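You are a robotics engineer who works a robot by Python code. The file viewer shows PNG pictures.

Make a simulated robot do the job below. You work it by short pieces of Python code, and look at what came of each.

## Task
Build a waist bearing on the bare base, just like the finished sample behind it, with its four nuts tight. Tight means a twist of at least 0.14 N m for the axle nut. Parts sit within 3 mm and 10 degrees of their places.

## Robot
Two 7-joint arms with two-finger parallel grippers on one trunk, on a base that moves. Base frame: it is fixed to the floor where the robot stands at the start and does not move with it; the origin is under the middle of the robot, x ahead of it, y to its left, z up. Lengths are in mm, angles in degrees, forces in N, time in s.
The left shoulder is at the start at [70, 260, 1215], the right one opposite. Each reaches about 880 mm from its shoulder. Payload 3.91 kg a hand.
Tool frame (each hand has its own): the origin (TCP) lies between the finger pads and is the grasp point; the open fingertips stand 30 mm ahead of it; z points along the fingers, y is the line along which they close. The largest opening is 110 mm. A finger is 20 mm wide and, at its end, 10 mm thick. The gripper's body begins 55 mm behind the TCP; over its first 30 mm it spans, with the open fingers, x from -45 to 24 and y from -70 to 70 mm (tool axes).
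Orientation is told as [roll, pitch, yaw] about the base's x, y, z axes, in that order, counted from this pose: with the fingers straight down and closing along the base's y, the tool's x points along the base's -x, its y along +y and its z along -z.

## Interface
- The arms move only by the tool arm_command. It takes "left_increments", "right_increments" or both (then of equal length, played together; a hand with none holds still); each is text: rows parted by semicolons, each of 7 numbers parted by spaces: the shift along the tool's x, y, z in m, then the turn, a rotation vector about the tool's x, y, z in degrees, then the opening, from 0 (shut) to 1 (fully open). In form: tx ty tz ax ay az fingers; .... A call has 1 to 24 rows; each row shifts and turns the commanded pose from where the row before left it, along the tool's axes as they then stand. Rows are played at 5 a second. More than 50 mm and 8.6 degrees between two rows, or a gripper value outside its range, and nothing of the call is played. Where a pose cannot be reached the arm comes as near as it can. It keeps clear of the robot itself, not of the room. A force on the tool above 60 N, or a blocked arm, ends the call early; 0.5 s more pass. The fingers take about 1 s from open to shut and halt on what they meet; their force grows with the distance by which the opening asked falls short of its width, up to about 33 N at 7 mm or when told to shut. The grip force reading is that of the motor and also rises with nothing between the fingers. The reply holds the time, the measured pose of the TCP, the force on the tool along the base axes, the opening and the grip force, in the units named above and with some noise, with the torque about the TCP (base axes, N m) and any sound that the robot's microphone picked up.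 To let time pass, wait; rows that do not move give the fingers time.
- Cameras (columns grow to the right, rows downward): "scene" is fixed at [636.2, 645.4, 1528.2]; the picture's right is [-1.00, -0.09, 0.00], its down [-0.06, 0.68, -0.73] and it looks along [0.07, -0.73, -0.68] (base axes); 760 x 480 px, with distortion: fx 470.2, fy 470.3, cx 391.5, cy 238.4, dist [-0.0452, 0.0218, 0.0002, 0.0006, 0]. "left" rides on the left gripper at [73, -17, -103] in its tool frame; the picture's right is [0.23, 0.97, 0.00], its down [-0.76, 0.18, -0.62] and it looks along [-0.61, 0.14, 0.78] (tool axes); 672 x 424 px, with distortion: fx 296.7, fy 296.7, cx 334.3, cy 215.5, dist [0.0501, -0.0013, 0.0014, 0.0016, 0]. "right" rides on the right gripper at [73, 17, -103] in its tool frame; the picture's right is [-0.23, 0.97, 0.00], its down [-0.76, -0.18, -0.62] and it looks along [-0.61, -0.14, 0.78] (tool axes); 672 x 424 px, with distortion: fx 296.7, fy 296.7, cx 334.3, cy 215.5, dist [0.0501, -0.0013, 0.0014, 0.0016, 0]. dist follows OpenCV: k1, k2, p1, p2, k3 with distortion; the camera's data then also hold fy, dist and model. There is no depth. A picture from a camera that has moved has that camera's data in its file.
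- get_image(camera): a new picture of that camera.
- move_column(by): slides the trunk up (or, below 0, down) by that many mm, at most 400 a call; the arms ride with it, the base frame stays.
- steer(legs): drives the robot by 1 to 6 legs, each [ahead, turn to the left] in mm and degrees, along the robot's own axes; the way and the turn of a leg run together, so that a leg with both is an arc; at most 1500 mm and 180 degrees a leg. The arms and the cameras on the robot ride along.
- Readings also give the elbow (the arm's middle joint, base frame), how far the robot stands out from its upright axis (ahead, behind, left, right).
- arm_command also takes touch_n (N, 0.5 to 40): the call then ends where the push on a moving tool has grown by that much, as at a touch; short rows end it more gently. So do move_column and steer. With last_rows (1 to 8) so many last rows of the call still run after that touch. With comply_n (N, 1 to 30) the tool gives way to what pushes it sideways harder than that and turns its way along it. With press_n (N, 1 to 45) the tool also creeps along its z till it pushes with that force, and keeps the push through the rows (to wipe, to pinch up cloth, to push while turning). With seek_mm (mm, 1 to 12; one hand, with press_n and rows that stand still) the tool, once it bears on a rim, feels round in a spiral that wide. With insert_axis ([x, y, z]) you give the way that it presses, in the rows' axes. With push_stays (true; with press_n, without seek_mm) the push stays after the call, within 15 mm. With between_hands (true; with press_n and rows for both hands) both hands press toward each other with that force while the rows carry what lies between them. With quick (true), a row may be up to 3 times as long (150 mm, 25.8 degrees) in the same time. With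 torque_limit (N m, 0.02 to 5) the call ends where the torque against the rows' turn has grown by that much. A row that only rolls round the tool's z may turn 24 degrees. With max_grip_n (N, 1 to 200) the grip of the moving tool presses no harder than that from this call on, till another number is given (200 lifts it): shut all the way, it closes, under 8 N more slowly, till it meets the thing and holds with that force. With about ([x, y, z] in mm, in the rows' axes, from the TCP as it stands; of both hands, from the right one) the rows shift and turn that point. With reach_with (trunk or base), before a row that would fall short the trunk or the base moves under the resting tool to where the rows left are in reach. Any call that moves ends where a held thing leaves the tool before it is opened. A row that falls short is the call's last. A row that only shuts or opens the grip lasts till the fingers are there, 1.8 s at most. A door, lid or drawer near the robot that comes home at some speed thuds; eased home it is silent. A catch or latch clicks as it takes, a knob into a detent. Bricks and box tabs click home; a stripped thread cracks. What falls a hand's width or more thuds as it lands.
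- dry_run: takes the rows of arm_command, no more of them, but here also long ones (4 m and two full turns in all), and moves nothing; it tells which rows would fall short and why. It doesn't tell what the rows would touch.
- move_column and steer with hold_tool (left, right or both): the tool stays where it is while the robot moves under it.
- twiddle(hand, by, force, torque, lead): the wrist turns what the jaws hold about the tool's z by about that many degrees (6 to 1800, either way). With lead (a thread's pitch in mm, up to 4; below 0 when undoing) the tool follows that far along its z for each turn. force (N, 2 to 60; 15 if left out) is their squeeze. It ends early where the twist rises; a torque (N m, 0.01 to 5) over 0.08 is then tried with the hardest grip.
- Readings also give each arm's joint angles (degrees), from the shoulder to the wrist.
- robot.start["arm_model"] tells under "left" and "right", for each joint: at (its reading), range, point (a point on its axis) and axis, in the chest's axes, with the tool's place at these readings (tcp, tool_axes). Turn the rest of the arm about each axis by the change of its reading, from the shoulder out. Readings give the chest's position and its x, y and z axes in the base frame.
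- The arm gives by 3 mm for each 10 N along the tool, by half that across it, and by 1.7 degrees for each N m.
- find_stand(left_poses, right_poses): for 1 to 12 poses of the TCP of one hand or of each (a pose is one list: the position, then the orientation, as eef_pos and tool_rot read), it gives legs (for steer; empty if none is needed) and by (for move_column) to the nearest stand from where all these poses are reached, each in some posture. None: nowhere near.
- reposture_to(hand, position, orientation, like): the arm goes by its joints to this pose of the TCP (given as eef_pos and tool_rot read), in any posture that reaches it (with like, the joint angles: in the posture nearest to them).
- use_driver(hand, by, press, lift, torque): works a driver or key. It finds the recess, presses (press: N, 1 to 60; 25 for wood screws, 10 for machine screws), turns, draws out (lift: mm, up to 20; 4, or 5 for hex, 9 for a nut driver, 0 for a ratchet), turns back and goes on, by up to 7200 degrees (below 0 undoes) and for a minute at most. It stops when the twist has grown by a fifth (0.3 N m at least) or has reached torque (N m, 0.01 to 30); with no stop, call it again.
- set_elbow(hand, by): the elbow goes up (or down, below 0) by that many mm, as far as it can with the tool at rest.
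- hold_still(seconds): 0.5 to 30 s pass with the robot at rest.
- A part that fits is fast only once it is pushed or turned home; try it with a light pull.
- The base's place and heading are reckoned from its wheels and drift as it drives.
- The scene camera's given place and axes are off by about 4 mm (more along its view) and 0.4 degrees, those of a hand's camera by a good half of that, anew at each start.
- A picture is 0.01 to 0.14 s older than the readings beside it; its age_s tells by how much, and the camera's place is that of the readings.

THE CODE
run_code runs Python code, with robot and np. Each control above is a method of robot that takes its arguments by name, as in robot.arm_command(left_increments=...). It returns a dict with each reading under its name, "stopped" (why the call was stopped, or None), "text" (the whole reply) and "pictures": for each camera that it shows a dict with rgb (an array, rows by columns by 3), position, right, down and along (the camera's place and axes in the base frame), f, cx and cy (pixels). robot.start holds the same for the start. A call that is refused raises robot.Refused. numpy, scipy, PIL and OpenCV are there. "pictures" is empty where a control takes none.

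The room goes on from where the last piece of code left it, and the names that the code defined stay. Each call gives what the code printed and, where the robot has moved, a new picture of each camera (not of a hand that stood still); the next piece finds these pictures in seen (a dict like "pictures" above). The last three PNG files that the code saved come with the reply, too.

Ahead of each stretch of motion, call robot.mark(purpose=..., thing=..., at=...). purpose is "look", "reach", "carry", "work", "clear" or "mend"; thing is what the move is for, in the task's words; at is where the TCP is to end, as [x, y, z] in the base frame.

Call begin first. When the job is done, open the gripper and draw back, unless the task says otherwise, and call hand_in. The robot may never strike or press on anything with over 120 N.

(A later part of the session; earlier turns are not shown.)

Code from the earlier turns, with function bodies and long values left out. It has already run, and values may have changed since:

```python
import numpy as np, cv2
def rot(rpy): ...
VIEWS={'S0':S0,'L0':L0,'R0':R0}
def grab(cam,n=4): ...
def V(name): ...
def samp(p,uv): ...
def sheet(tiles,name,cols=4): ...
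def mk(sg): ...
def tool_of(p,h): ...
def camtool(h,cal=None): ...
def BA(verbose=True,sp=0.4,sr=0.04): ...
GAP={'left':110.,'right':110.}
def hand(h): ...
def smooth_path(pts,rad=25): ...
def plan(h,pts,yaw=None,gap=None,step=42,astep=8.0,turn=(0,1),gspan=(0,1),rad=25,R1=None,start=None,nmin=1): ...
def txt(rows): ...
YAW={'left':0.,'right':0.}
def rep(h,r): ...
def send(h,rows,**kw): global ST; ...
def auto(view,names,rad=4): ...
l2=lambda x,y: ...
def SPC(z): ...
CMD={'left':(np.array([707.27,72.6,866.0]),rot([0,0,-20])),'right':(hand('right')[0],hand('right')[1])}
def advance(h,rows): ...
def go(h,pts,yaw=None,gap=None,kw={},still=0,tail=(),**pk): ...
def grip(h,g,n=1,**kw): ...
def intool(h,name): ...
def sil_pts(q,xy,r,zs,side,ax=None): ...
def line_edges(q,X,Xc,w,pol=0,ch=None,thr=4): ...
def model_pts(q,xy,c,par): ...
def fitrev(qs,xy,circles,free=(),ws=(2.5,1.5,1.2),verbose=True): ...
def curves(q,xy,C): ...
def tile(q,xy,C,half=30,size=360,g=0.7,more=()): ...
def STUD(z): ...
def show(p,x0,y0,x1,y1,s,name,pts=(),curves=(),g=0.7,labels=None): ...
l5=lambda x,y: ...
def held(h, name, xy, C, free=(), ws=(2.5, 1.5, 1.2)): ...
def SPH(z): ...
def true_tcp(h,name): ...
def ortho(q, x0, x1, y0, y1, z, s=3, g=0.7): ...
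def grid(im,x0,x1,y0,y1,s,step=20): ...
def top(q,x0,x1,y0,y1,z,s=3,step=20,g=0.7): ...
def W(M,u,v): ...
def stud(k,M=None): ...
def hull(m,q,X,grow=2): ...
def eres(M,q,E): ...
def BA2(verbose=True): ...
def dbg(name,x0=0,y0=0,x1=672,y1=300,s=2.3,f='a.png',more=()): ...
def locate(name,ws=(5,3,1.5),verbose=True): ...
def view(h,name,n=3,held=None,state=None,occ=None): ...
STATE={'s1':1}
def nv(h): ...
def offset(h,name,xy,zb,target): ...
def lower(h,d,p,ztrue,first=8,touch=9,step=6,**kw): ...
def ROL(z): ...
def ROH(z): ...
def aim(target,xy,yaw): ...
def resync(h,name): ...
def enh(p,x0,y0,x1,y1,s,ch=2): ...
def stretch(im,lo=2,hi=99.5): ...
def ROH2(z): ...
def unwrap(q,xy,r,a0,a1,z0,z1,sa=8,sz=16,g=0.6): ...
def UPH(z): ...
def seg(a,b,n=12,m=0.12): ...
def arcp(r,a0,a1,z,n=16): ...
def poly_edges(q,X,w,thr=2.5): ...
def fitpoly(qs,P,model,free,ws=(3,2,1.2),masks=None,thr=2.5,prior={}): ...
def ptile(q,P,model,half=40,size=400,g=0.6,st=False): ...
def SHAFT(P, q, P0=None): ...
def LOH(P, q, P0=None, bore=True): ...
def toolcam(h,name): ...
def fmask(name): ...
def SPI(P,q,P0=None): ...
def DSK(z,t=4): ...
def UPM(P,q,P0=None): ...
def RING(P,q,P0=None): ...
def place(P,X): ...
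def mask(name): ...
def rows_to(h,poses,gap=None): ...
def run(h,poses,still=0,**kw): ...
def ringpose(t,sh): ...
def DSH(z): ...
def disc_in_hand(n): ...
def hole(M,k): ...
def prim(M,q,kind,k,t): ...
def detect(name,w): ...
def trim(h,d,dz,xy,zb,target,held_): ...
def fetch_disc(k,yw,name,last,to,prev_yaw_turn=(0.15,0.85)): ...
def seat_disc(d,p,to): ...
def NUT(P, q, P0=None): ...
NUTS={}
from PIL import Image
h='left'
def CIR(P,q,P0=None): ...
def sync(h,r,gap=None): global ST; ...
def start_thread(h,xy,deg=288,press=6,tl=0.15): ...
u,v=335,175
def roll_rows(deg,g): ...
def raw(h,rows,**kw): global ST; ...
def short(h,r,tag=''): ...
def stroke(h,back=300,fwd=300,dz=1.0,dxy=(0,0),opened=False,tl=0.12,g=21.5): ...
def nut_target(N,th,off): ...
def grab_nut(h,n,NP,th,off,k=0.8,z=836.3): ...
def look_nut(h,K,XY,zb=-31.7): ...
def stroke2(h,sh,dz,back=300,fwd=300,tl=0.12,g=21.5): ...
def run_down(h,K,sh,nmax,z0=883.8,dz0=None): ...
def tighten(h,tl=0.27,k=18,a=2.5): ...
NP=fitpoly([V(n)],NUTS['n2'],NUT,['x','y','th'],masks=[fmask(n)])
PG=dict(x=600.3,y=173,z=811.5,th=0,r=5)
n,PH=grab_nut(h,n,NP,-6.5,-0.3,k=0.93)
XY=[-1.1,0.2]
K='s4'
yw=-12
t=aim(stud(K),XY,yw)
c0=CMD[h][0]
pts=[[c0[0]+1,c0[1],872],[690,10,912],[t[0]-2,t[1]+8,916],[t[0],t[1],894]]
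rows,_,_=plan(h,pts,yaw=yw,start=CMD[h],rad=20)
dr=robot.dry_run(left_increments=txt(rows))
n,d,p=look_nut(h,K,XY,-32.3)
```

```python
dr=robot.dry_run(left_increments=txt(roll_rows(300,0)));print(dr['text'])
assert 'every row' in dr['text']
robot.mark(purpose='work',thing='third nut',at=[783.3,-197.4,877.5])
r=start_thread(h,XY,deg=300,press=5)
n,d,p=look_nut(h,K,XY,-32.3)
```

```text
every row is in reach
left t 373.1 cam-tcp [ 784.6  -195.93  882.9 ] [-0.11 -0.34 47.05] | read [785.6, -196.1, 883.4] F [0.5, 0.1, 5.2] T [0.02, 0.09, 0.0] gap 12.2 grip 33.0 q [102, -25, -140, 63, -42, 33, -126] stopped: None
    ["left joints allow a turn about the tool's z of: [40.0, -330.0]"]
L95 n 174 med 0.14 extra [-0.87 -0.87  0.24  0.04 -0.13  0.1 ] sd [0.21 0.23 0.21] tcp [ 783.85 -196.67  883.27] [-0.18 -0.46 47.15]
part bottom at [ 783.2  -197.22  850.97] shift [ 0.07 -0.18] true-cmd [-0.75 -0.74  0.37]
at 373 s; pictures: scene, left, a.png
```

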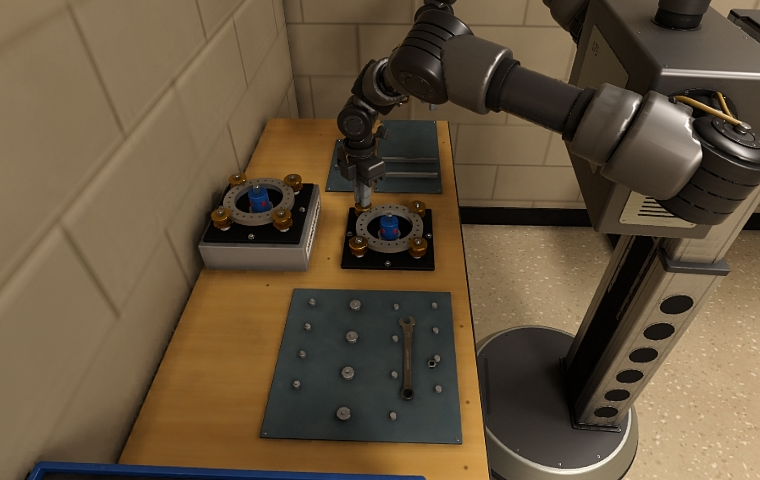

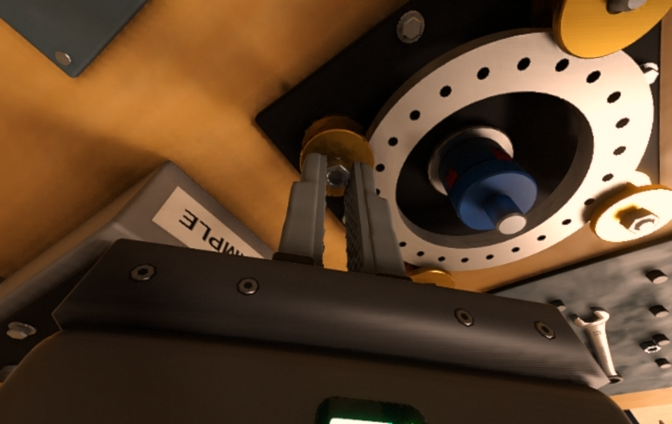

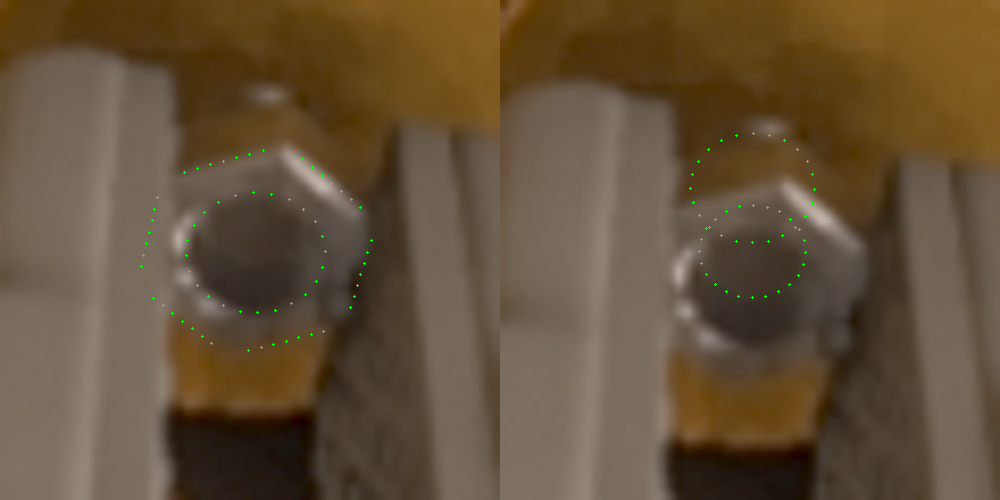

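```python
TURNED=[300]
ok=run_down(h,K,(1.1,0.2),5,dz0=0);print(TURNED,ok)
n,d,p=look_nut(h,K,[0,0])
```

```text
true [ 783.9 -196.7  883.3] axle [ 783.3 -197.4] turned 300 dz 0.00
regrip t 377.8 [783.9, -197.8, 881.4] [0.2, -0.1, -12.7] F [-1.0, 0.3, 0.2] T [0.03, 0.02, 0.01] gap 12.3 q7 148.3 stop: None
turn   t 380.9 [782.6, -197.2, 881.1] [-0.2, 0.0, 47.1] F [-1.1, 1.3, -0.7] T [-0.01, 0.03, 0.03] gap 12.2 q7 -141.9 stop: None
true [ 783.2 -197.5  880.7] axle [ 783.3 -197.4] turned 600 dz 0.03
regrip t 385.1 [782.6, -197.6, 881.5] [0.1, -0.3, -12.8] F [0.0, 0.4, 0.6] T [0.0, 0.0, 0.03] gap 12.2 q7 146.6 stop: None
turn   t 388.2 [783.8, -196.3, 880.2] [0.0, -0.1, 47.1] F [0.0, 1.9, 0.2] T [0.03, 0.0, 0.03] gap 12.2 q7 -139.5 stop: None
true [ 783.2 -197.5  880.1] axle [ 783.3 -197.4] turned 900 dz 0.45
regrip t 392.5 [783.6, -197.7, 880.0] [0.2, -0.4, -12.6] F [1.4, -0.2, -0.1] T [0.0, -0.01, 0.05] gap 12.2 q7 145.9 stop: None
turn   t 395.5 [782.8, -196.8, 881.5] [0.1, -0.3, 47.1] F [-0.9, 2.7, 0.8] T [0.0, -0.01, 0.04] gap 12.2 q7 -139.8 stop: None
true [ 783.4 -197.4  880.1] axle [ 783.3 -197.4] turned 1200 dz 1.10
regrip t 400.0 [782.9, -197.3, 881.0] [0.2, -0.3, -12.8] F [0.2, -0.8, 0.7] T [-0.06, -0.01, 0.01] gap 12.2 q7 148.5 stop: None
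turn   t 403.6 [784.0, -196.1, 879.9] [-0.1, -0.1, 46.9] F [-1.5, 4.1, -0.8] T [0.04, 0.02, -0.02] gap 12.2 q7 -142.6 stop: None
true [ 783.3 -197.3  878.7] axle [ 783.3 -197.4] turned 1500 dz 1.10
regrip t 408.1 [784.0, -196.4, 879.7] [-0.1, -0.6, -12.9] F [0.6, -0.2, -0.4] T [-0.01, -0.04, 0.02] gap 12.2 q7 145.6 stop: None
turn   t 411.2 [784.7, -196.8, 878.4] [0.0, -0.2, 47.1] F [-0.5, 2.3, -0.7] T [0.04, 0.04, 0.06] gap 12.2 q7 -140.2 stop: None
[1800] True
L101 n 169 med 0.14 extra [-0.43 -0.23  1.15 -0.02 -0.12  0.03] sd [0.21 0.2  0.2 ] tcp [ 783.64 -197.07  878.7 ] [ 0.03 -0.5  47.09]
part bottom at [ 783.82 -196.86  847.  ] shift [-0.55 -0.54] true-cmd [-0.26 -0.25  1.2 ]
at 411 s; pictures: scene, left, a.png
```

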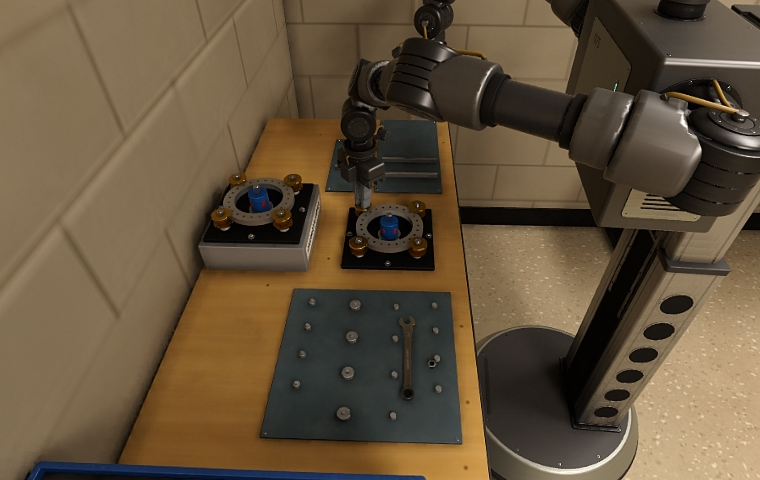

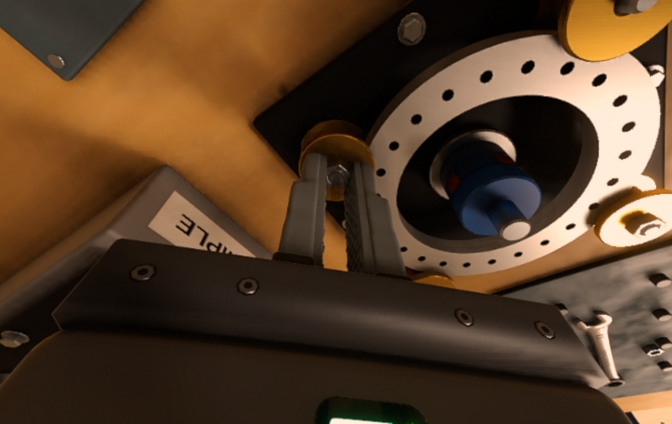

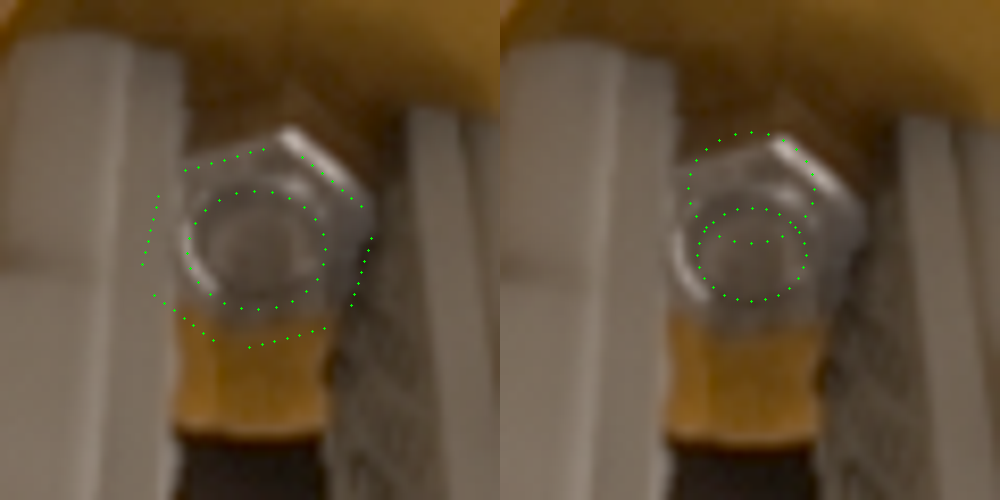

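```python
def finish(h,dz,back=120,tl=0.22,g=21.5):
    rows=[np.r_[np.zeros(6),g/110]]+roll_rows(-back,g)+[np.r_[0,0,dz/1000,0,0,0,g/110],np.zeros(7)]
    r=raw(h,rows);short(h,r,'regrip');sync(h,r,0)
    assert not r['stopped'] and 11.3<r[h+'_finger_gap']<13
    y0=r[h+'_tool_rot'][2]
    r=raw(h,[np.r_[0,0,0,0,0,a,0] for a in [12]*3+[5]*16],torque_limit=tl);short(h,r,'tighten');sync(h,r,0)
    print('turned',(y0-r[h+'_tool_rot'][2])%360)
    return r
r=finish(h,0.8)
if r['stopped'] and r[h+'_finger_gap']<12.5:
    r=raw(h,[np.r_[0,0,0,0,0,5,0]]*2);short(h,r,'check');sync(h,r,0)
n0=n;n,d,p=look_nut(h,K,[0,0])
sheet([show(V(k),u-25,v-22,u+25,v+28,10,None,g=0.6)[:500,:500] for k in (n0,n)],'a.png',2)
```

```text
regrip t 414.3 [784.0, -198.3, 879.4] [-0.2, 0.3, 167.4] F [-0.1, 0.8, 0.5] T [0.02, 0.04, 0.03] gap 12.2 q7 -31.8 stop: None
tighten t 418.5 [783.9, -198.8, 879.3] [-0.2, 0.0, 107.5] F [-0.5, -0.6, 0.9] T [0.0, -0.02, 0.01] gap 12.2 q7 -82.6 stop: stopped in row 9 (left hand): the torque grew by the amount asked; the commanded pose is now the measured one
turned 59.900000000000006
check t 419.4 [784.2, -198.1, 878.3] [-0.1, -0.2, 97.8] F [0.1, 0.4, -0.1] T [0.07, 0.04, 0.18] gap 12.4 q7 -91.8 stop: None
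L102 n 129 med 0.24 extra [ 0.86 -0.61  0.13  0.23 -0.    0.03] sd [0.29 0.66 0.39] tcp [ 783.47 -198.69  878.52] [-0.2  -0.35 97.89]
part bottom at [ 783.55 -198.48  846.83] shift [-0.29  1.08] true-cmd [ 0.83 -0.21  0.42]
at 419 s; pictures: scene, left, a.png
```

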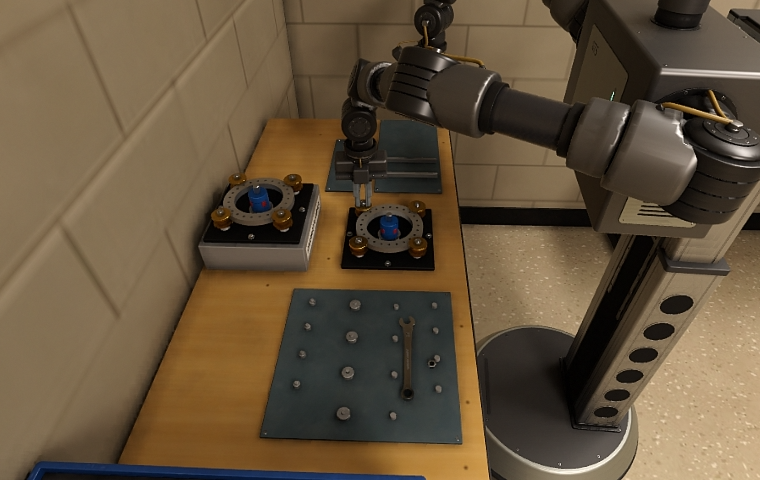

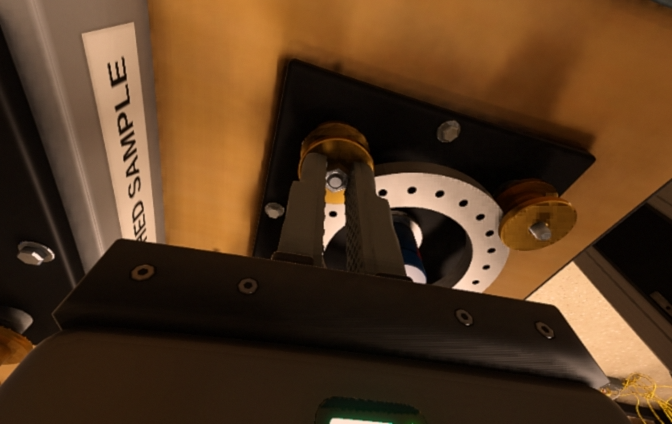

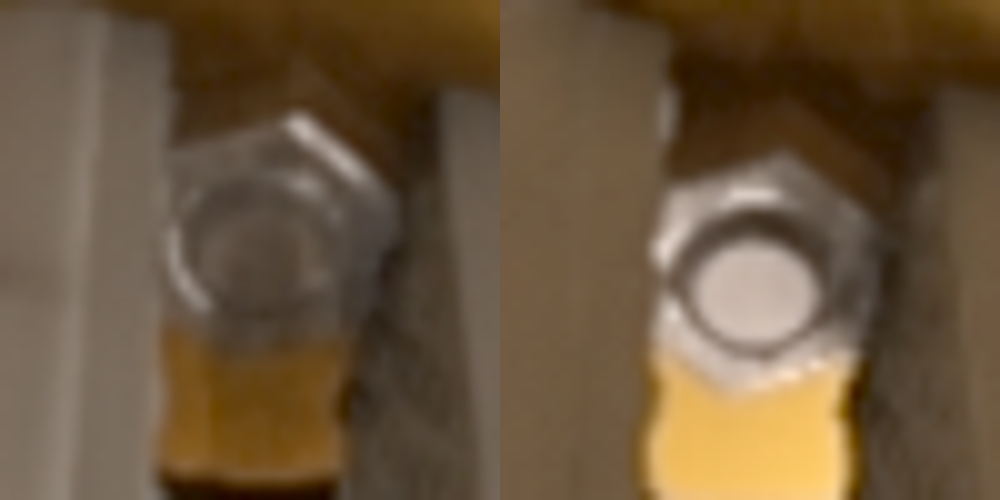

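```python
STATE['s4']=4
CMD[h]=(np.array([783.6,-198.0,878.4]),rot([-0.1,-0.2,97.8]))
YAW[h]=97.8-360;GAP[h]=24
t,yw=nut_target(NUTS['n3'],-30,0);c0=CMD[h][0]
pts=[[c0[0],c0[1],916],[700,10,910],[t[0]+12,t[1]-25,890],[t[0],t[1],874],[t[0],t[1],855]]
rows,_,_=plan(h,pts,yaw=yw,gap=24,start=CMD[h],rad=16)
dr=robot.dry_run(left_increments=txt(rows));print(len(rows),dr['text'])
assert 'every row' in dr['text']
robot.mark(purpose='clear',thing='third nut',at=[783,-197,895])
r=raw(h,[np.r_[np.zeros(6),24/110]]);short(h,r,'open')
assert r['left_finger_gap']>21
robot.mark(purpose='reach',thing='fourth nut',at=[float(t[0]),float(t[1]),836.3])
r=go(h,pts,yaw=yw,gap=24,rad=16,still=1)
n=nv(h);view(h,n)
NP=fitpoly([V(n)],NUTS['n3'],NUT,['x','y','th'],masks=[fmask(n)])
sheet([ptile(V(n),NP,NUT,40,560),ptile(V(n),PG,CIR,40,560)],'a.png',2);print(true_tcp(h,n)[0])
```

```text
18 every row is in reach
open t 420.1 [784.4, -198.3, 878.2] [-0.2, 0.0, 97.3] F [-0.3, 0.6, 0.0] T [0.0, 0.02, -0.03] gap 24.2 q7 -92.3 stop: None
left t 424.1 cam-tcp [610.33 188.34 852.38] [   0.07   -0.12 -120.29] | read [609.1, 189.3, 853.1] F [0.0, -0.5, -0.4] T [0.02, -0.02, -0.02] gap 24.2 grip 0.0 q [92, 46, -119, 130, -67, -16, 51] stopped: None
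    ["left joints allow a turn about the tool's z of: [220.0, -120.0]"]
{'x': 608.7, 'y': 187.01, 'z': 811.0, 'th': 30.8, 'a': 6.62, 'r': 4.22} med 0.16 n 69
[609.7 188.8 852.7]
at 424 s; pictures: scene, left, a.png
```

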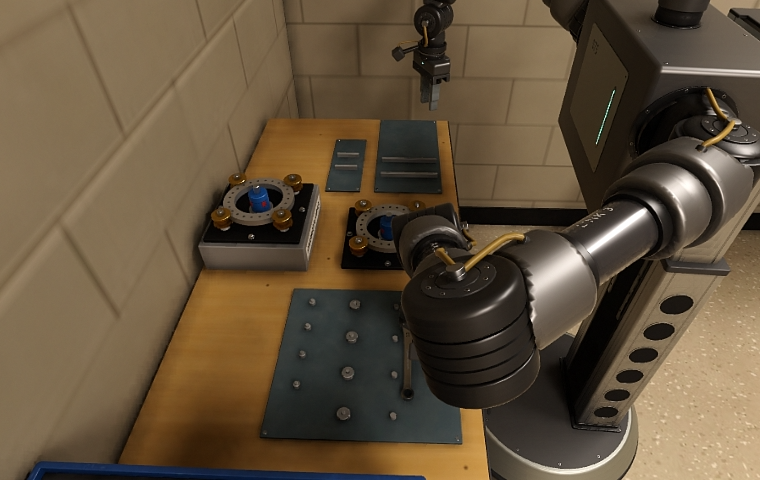

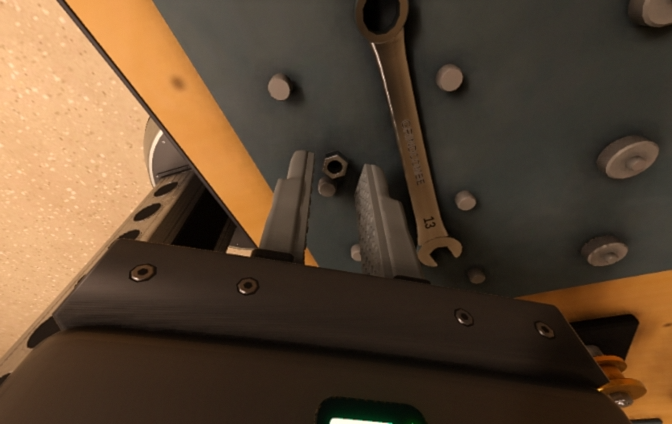

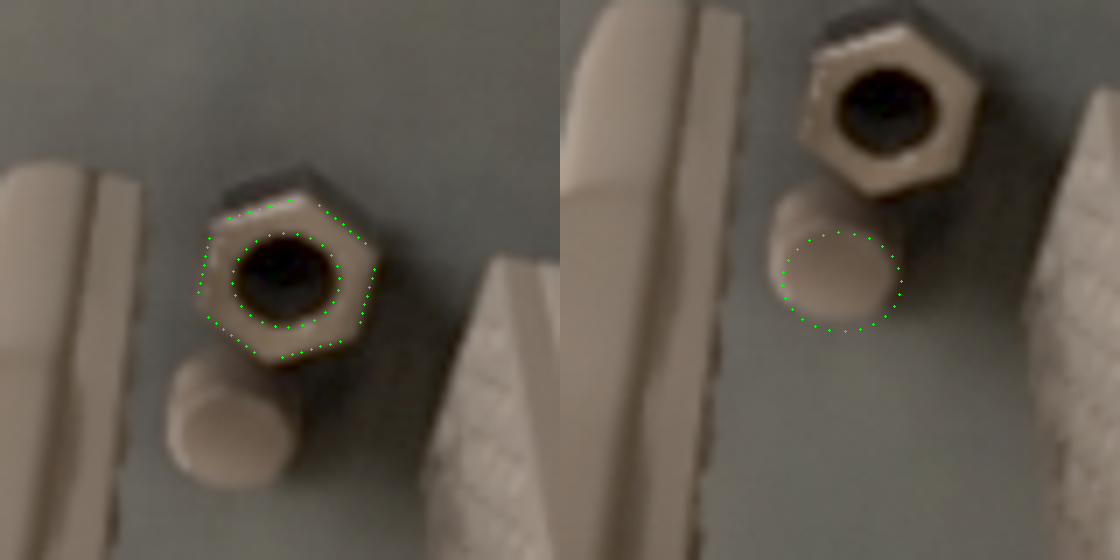

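```python
n,PH=grab_nut(h,n,NP,-29.4,1.0,k=0.8)
```

```text
shift [ -0.4  -0.7 -16.4] yaw -119.4
left t 426.0 cam-tcp [609.7  187.46 836.8 ] [  -0.01   -0.08 -119.44] | read [610.3, 188.5, 837.4] F [0.3, 1.2, -0.1] T [-0.06, -0.03, 0.02] gap 12.1 grip 33.3 q [89, 45, -119, 128, -66, -18, 50] stopped: None
    ["left joints allow a turn about the tool's z of: [220.0, -120.0]"]
{'x': 1.23, 'y': 0.25, 'z': -25.3, 'th': 90, 'a': 6.62, 'r': 4.22} med 0.19 n 12
at 426 s; pictures: scene, left, a.png
```

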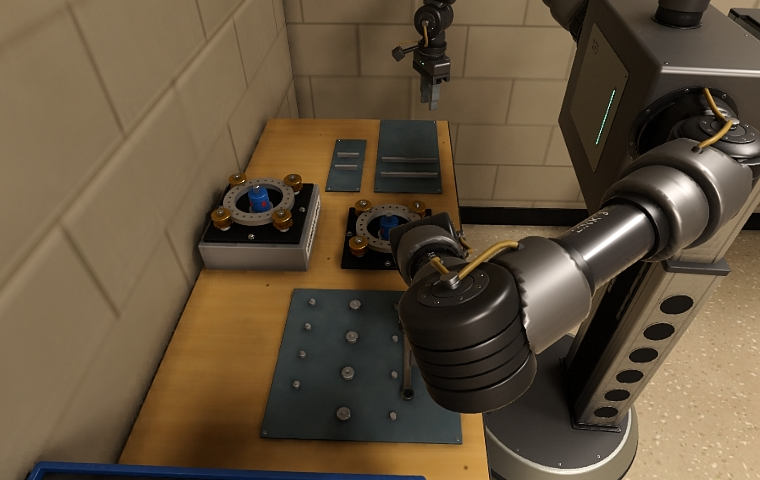

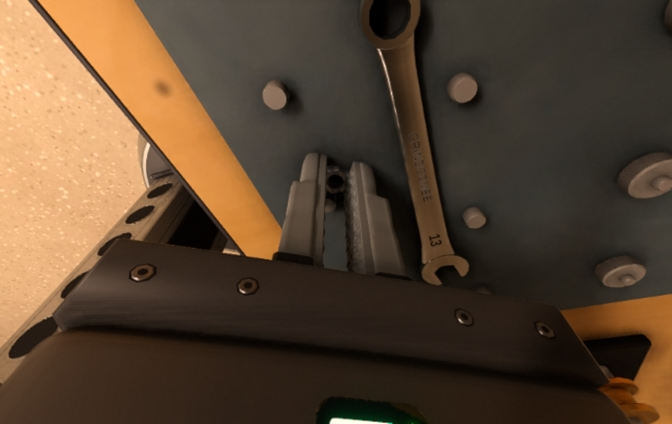

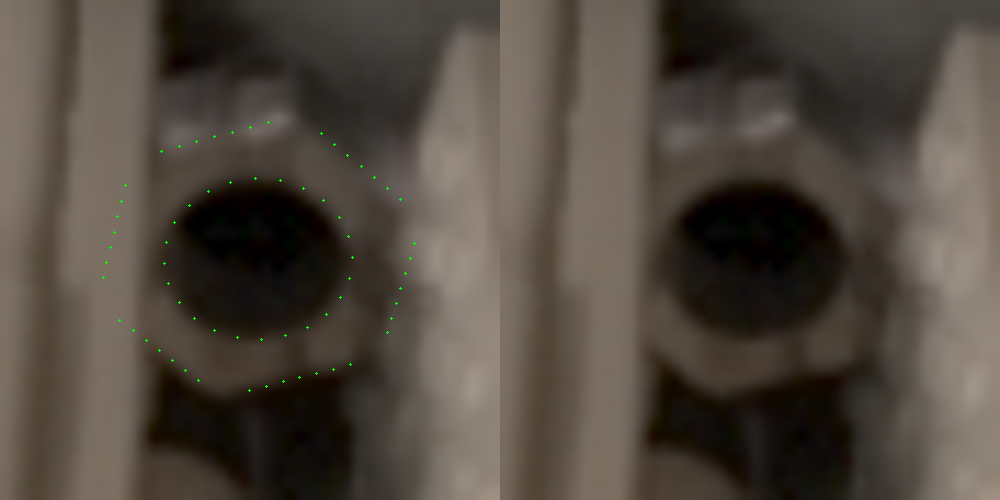

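```python
XY=[1.5,0.25];K='s3';yw=-38;PH['z']=-25.8
t=aim(stud(K),XY,yw);c0=CMD[h][0]
pts=[[c0[0]+1,c0[1],874],[632,0,906],[t[0]-1,t[1]+6,910],[t[0],t[1],895]]
rows,_,_=plan(h,pts,yaw=yw,start=CMD[h],rad=20)
dr=robot.dry_run(left_increments=txt(rows));print(len(rows),dr['text'])
assert 'every row' in dr['text']
robot.mark(purpose='carry',thing='fourth nut',at=[float(t[0]),float(t[1]),884])
r=go(h,pts,yaw=yw,rad=20,still=1)
n,d,p=look_nut(h,K,XY,-32.2)
```

```text
15 every row is in reach
left t 429.6 cam-tcp [ 656.67 -203.51  894.15] [  0.02  -0.43 -38.31] | read [656.7, -204.5, 895.4] F [-0.3, -0.3, -0.3] T [0.0, 0.01, 0.0] gap 12.1 grip 33.1 q [94, -16, -107, 88, -72, 4, 155] stopped: None
    ["left joints allow a turn about the tool's z of: [340.0, -20.0]"]
L105 n 173 med 0.10 extra [-0.22 -0.01  0.   -0.02 -0.07 -0.01] sd [0.26 0.21 0.24] tcp [ 656.56 -203.56  894.25] [  0.04  -0.49 -38.32]
part bottom at [ 658.13 -204.45  862.06] shift [ 0.24 -1.28] true-cmd [-0.47  1.44 -0.75]
at 430 s; pictures: scene, left, a.png
```

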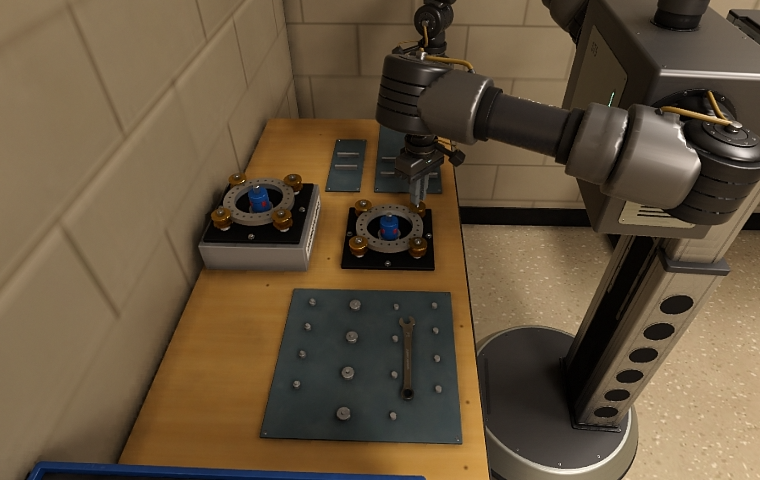

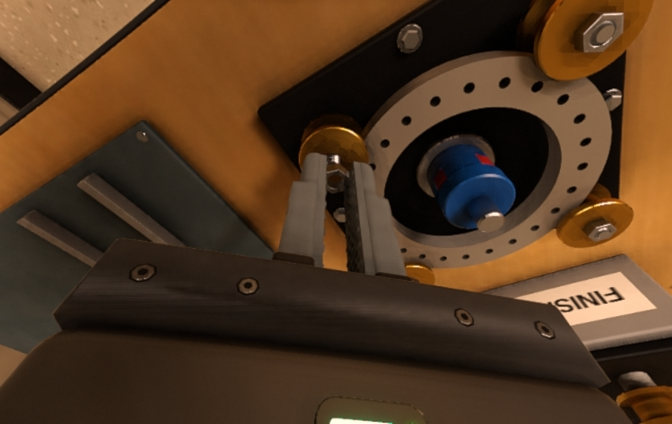

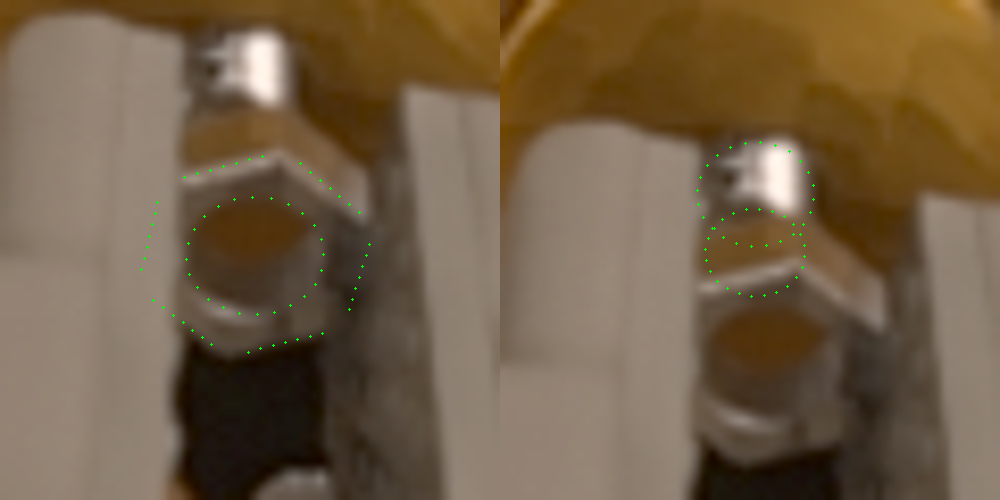

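```python
r=lower(h,d*0.85,p,882.7,first=4,touch=4,step=2.5)
n0=n;n,d,p=look_nut(h,K,XY,-32.2)
```

```text
left t 431.5 cam-tcp [ 657.01 -204.76  884.13] [  0.02  -0.41 -38.37] | read [657.5, -205.6, 883.8] F [-1.0, 0.7, -0.3] T [0.04, -0.02, 0.0] gap 12.1 grip 33.2 q [93, -16, -108, 87, -71, 4, 154] stopped: stopped in row 7 (left hand): the force on the tool changed by as much as was asked; the commanded pose now lies on the row's line, as far along as the tool got
    ["left joints allow a turn about the tool's z of: [340.0, -20.0]", "stopped in row 7 (left hand): the force on the tool changed by as much as was asked; the commanded pose now lies on the row's line, as far along as the tool got"]
L106 n 148 med 0.10 extra [-0.14  0.27  0.49 -0.04 -0.03 -0.03] sd [0.23 0.22 0.25] tcp [ 656.9  -204.6   884.68] [  0.    -0.46 -38.4 ]
part bottom at [ 658.44 -205.5   852.49] shift [-0.07 -0.23] true-cmd [-0.1   0.16  0.55]
at 431 s; pictures: scene, left, a.png
```

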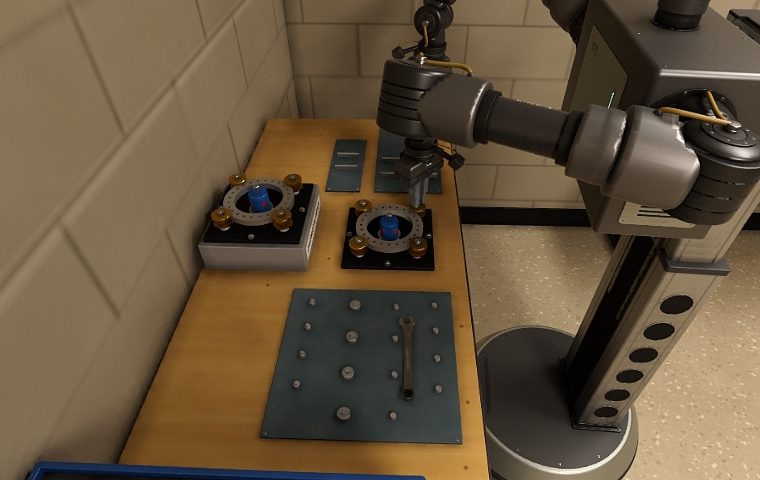

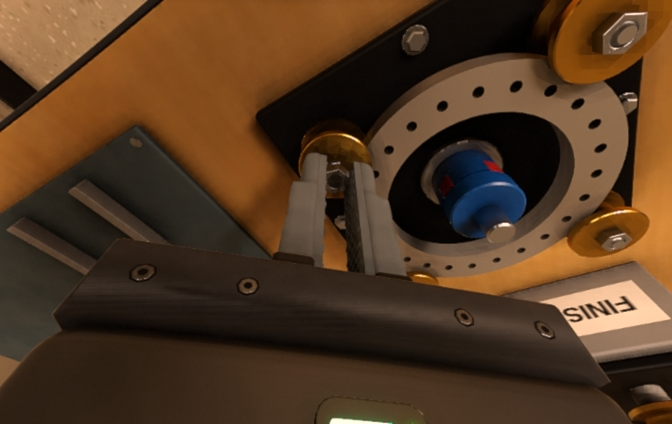

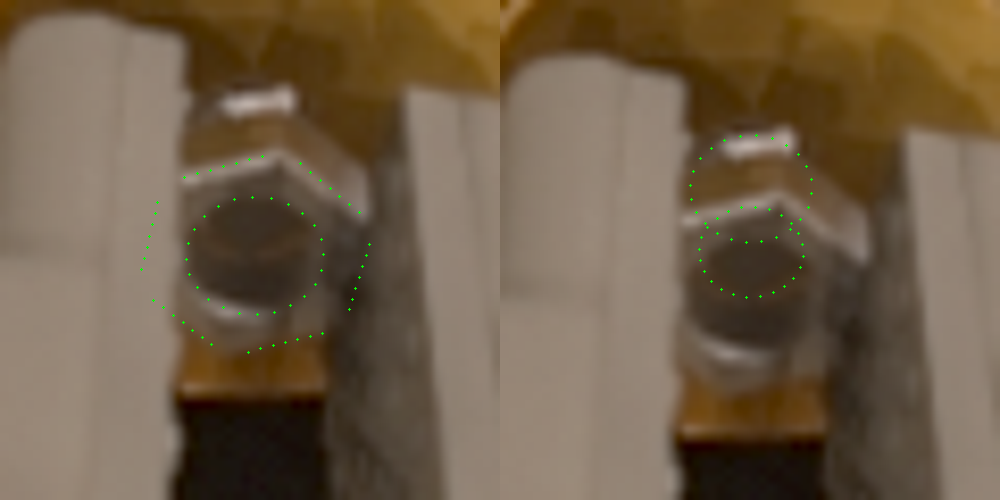

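```python
dr=robot.dry_run(left_increments=txt(roll_rows(300,0)));print(dr['text'])
assert 'every row' in dr['text']
robot.mark(purpose='work',thing='fourth nut',at=[658.4,-205.7,877.5])
r=start_thread(h,XY,deg=300,press=5)
n,d,p=look_nut(h,K,XY,-32.2)
```

```text
every row is in reach
left t 434.8 cam-tcp [ 656.77 -206.53  883.74] [-0.07 -0.2  21.41] | read [657.6, -206.9, 882.8] F [0.1, -0.1, 6.3] T [0.05, -0.02, 0.01] gap 12.1 grip 32.9 q [110, -25, -132, 91, -40, 17, -132] stopped: None
    ["left joints allow a turn about the tool's z of: [40.0, -320.0]"]
L107 n 119 med 0.14 extra [ 0.15 -0.24 -0.23  0.03  0.01  0.15] sd [0.31 0.36 0.27] tcp [ 656.8  -206.55  883.52] [-0.05 -0.21 21.56]
part bottom at [ 658.22 -205.75  851.32] shift [0.15 0.02] true-cmd [ 0.02 -0.02 -0.22]
at 435 s; pictures: scene, left, a.png
```

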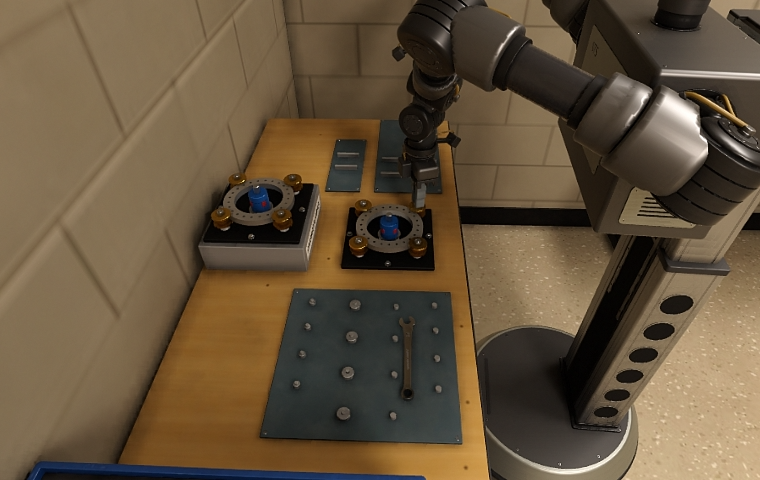

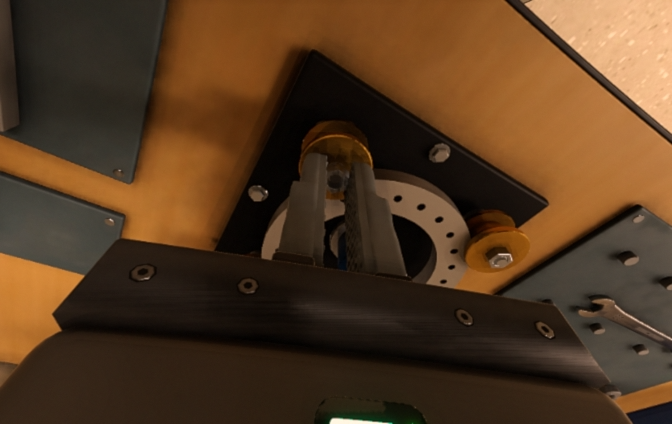

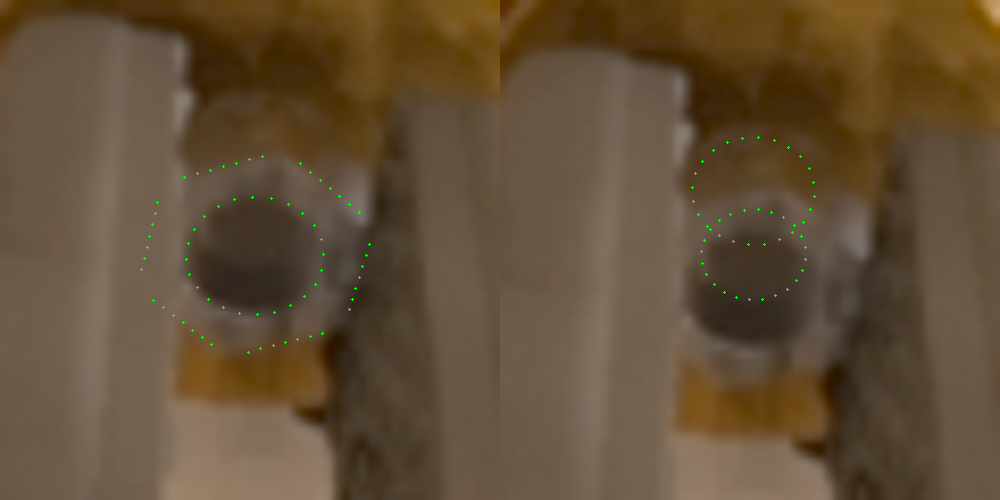

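```python
TURNED=[300]
ok=run_down(h,K,(-1.5,0.25),5,z0=883.4,dz0=0);print(TURNED,ok)
n,d,p=look_nut(h,K,[0,0])
```

```text
true [ 656.8 -206.5  883.5] axle [ 658.4 -205.7] turned 300 dz 0.00
regrip t 439.6 [659.3, -204.7, 881.9] [0.2, -0.2, -38.1] F [1.3, 0.3, 1.4] T [0.01, -0.01, -0.01] gap 12.2 q7 154.1 stop: None
turn   t 442.7 [658.5, -206.1, 881.4] [0.1, -0.1, 21.8] F [1.6, 1.5, 0.4] T [-0.02, -0.09, -0.01] gap 12.1 q7 -139.6 stop: None
true [ 658.8 -205.8  881.1] axle [ 658.4 -205.7] turned 600 dz 0.88
regrip t 447.0 [659.2, -205.9, 880.6] [0.0, -0.1, -37.9] F [0.0, 0.7, -0.6] T [0.03, -0.01, 0.01] gap 12.2 q7 154.4 stop: None
turn   t 450.1 [658.3, -205.7, 880.7] [-0.2, -0.1, 21.6] F [-1.3, 1.1, 0.2] T [0.02, 0.05, 0.02] gap 12.1 q7 -139.9 stop: None
true [ 658.2 -205.8  880.1] axle [ 658.4 -205.7] turned 900 dz 0.84
regrip t 454.2 [658.4, -206.1, 880.6] [0.1, 0.0, -38.3] F [0.9, 0.0, 0.3] T [0.04, 0.02, 0.02] gap 12.2 q7 152.7 stop: None
turn   t 457.4 [659.0, -206.2, 879.6] [0.0, 0.2, 21.8] F [-1.6, 0.2, -0.9] T [0.05, 0.05, -0.04] gap 12.1 q7 -139.3 stop: None
true [ 658.6 -205.9  879. ] axle [ 658.4 -205.7] turned 1200 dz 0.76
regrip t 461.9 [657.5, -206.0, 878.7] [0.1, -0.1, -38.1] F [0.8, -0.7, -0.4] T [-0.06, -0.01, 0.01] gap 12.1 q7 152.5 stop: None
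turn   t 465.0 [658.8, -205.6, 878.3] [0.0, 0.2, 21.5] F [-2.0, 1.5, -0.5] T [0.03, -0.03, 0.06] gap 12.1 q7 -139.8 stop: None
true [ 658.2 -206.1  878. ] axle [ 658.4 -205.7] turned 1500 dz 0.65
regrip t 469.4 [656.9, -205.1, 878.7] [0.1, -0.2, -38.0] F [1.7, 2.0, 0.4] T [0.03, -0.06, 0.03] gap 12.1 q7 153.2 stop: None
turn   t 472.5 [657.4, -205.6, 877.2] [0.0, 0.0, 21.9] F [-0.2, 0.6, 0.1] T [0.0, 0.05, 0.06] gap 12.1 q7 -140.4 stop: None
[1800] True
L113 n 116 med 0.14 extra [ 0.36 -0.4   0.33 -0.   -0.03  0.13] sd [0.35 0.33 0.26] tcp [ 657.84 -206.24  877.65] [ 0.14 -0.14 21.86]
part bottom at [ 657.89 -206.14  845.95] shift [0.48 0.41] true-cmd [ 0.32 -0.27  0.37]
at 472 s; pictures: scene, left, a.png
```

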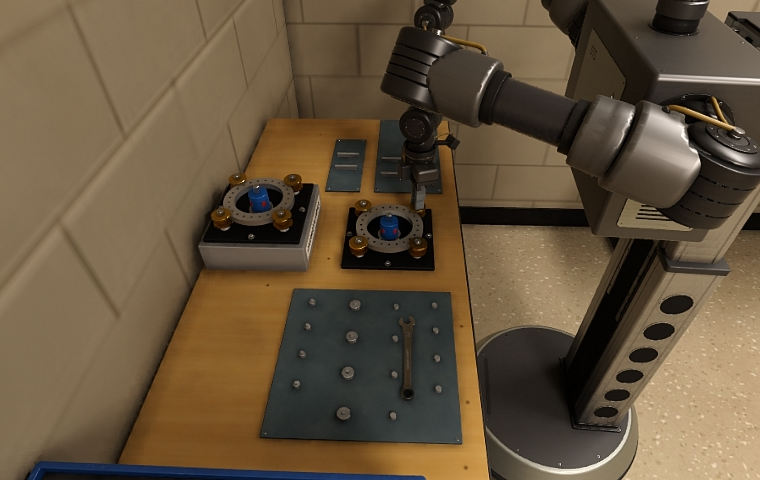

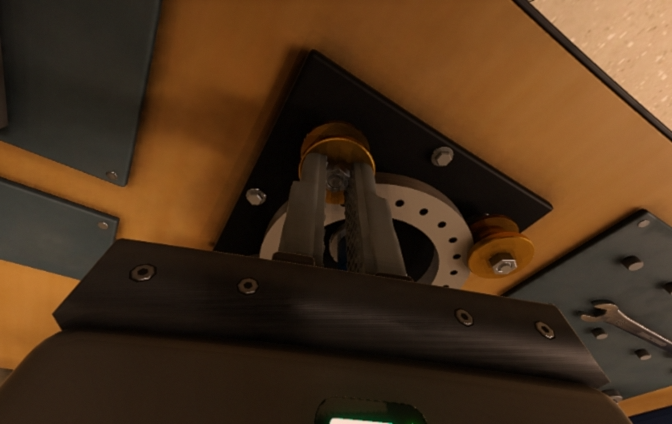

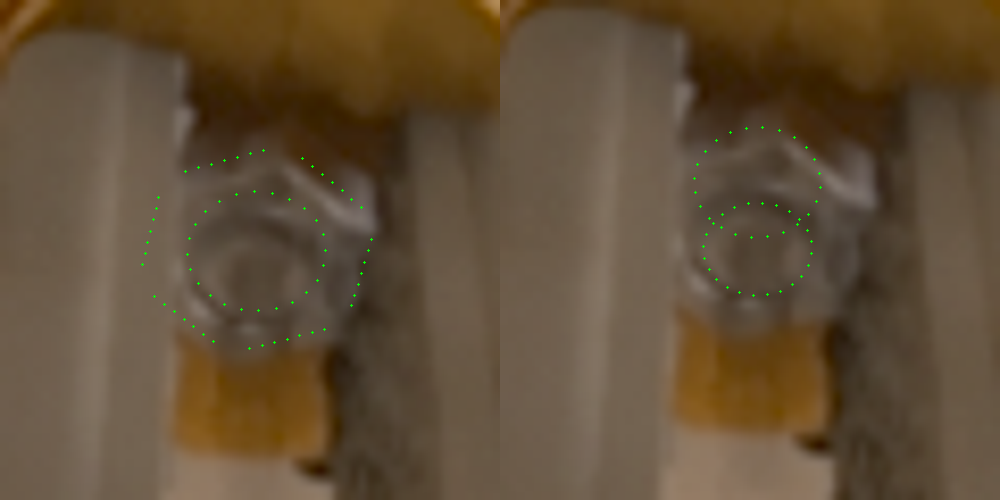

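```python
r=finish(h,0.4)
if r['stopped'] and r[h+'_finger_gap']<12.5:
    r=raw(h,[np.r_[0,0,0,0,0,5,0]]*2);short(h,r,'check');sync(h,r,0)
n0=n;n,d,p=look_nut(h,K,[0,0])
sheet([show(V(k),u-25,v-22,u+25,v+28,10,None,g=0.6)[:500,:500] for k in (n0,n)],'a.png',2)
```

```text
regrip t 475.2 [658.4, -206.1, 878.1] [0.2, 0.2, 141.6] F [-0.1, 1.4, 0.3] T [0.01, -0.01, 0.05] gap 12.2 q7 -27.0 stop: None
tighten t 480.1 [658.4, -206.3, 877.9] [-0.1, 0.0, 73.9] F [-0.5, 0.5, -0.7] T [-0.02, 0.01, 0.09] gap 12.2 q7 -89.9 stop: stopped in row 10 (left hand): the torque grew by the amount asked; the commanded pose is now the measured one
turned 67.69999999999999
check t 480.8 [658.4, -206.5, 877.9] [0.1, 0.1, 64.2] F [-0.5, 0.5, 0.8] T [0.0, -0.07, 0.25] gap 12.3 q7 -98.7 stop: None
L114 n 90 med 0.14 extra [ 1.3  -0.14  0.09  0.01 -0.02  0.24] sd [0.33 0.3  0.24] tcp [ 658.49 -206.08  877.86] [ 0.01 -0.06 64.38]
part bottom at [ 658.49 -206.05  846.16] shift [-0.13  0.32] true-cmd [ 1.03 -0.06  0.1 ]
at 481 s; pictures: scene, left, a.png
```

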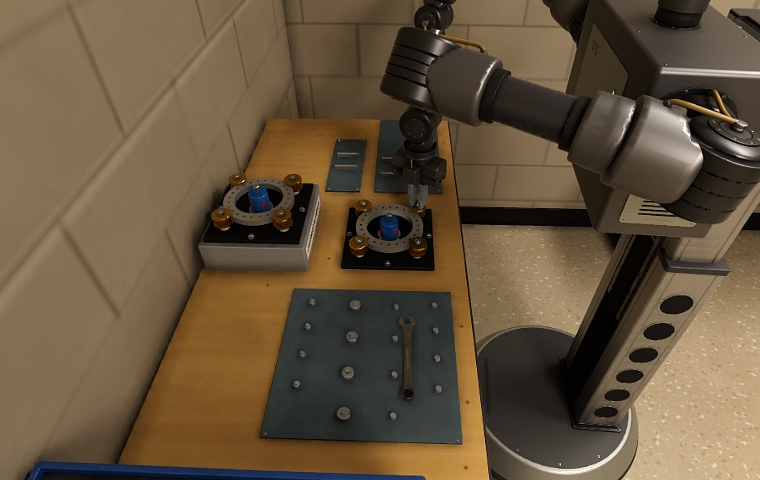

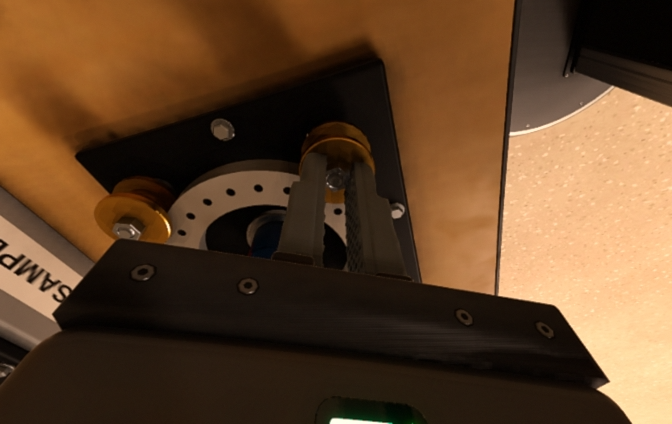

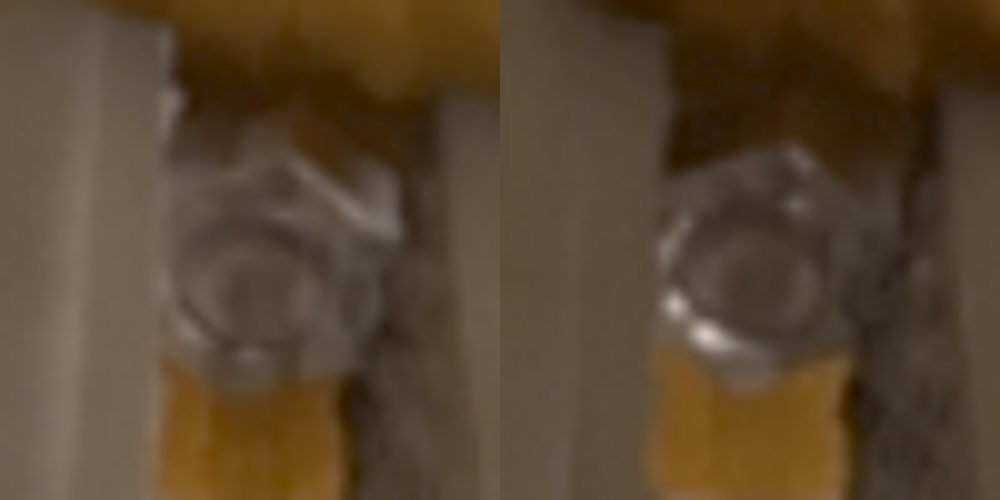

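```python
STATE['s3']=4
CMD[h]=(np.array([658.4,-206.0,877.9]),rot([0,0,64.2]));YAW[h]=64.2-360;GAP[h]=24
c0=CMD[h][0]
pts=[[c0[0],c0[1],925],[625,-195,1010]]
rows,_,_=plan(h,pts,yaw=YAW[h],gap=110,start=CMD[h],rad=25,gspan=(0.25,1))
dr=robot.dry_run(left_increments=txt(rows));print(len(rows),dr['text'])
assert 'every row' in dr['text']
robot.mark(purpose='clear',thing='fourth nut',at=[625,-195,1010])
r=raw(h,[np.r_[np.zeros(6),24/110]]);short(h,r,'open')
assert r['left_finger_gap']>21
r=go(h,pts,yaw=YAW[h],gap=110,rad=25,gspan=(0.25,1),still=1)
n=nv(h);view(h,n,n=4)
Image.fromarray(VIEWS[n]['rgb']).resize((1344,848),Image.LANCZOS).save('l.png')
ps=grab('scene',5);Image.fromarray(ps['rgb'][150:300,185:465]).resize((1400,750),Image.LANCZOS).save('s.png')
pr=grab('right',3);Image.fromarray(pr['rgb']).resize((1008,636),Image.LANCZOS).save('r.png')
```

```text
5 every row is in reach
open t 481.3 [659.0, -206.6, 878.2] [0.1, 0.0, 63.6] F [0.6, 0.1, -0.1] T [0.01, -0.02, -0.02] gap 24.5 q7 -99.3 stop: None
left t 482.9 cam-tcp [ 623.97 -193.46 1008.97] [ 0.01 -0.06 63.6 ] | read [625.4, -194.5, 1010.7] F [0.1, -0.1, -0.8] T [0.0, 0.04, 0.03] gap 110.0 grip 0.1 q [114, -14, -104, 101, -66, 18, -90] stopped: None
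    ["left joints allow a turn about the tool's z of: [90.0, -260.0]"]
at 483 s; pictures: scene, left, l.png, s.png, r.png
```

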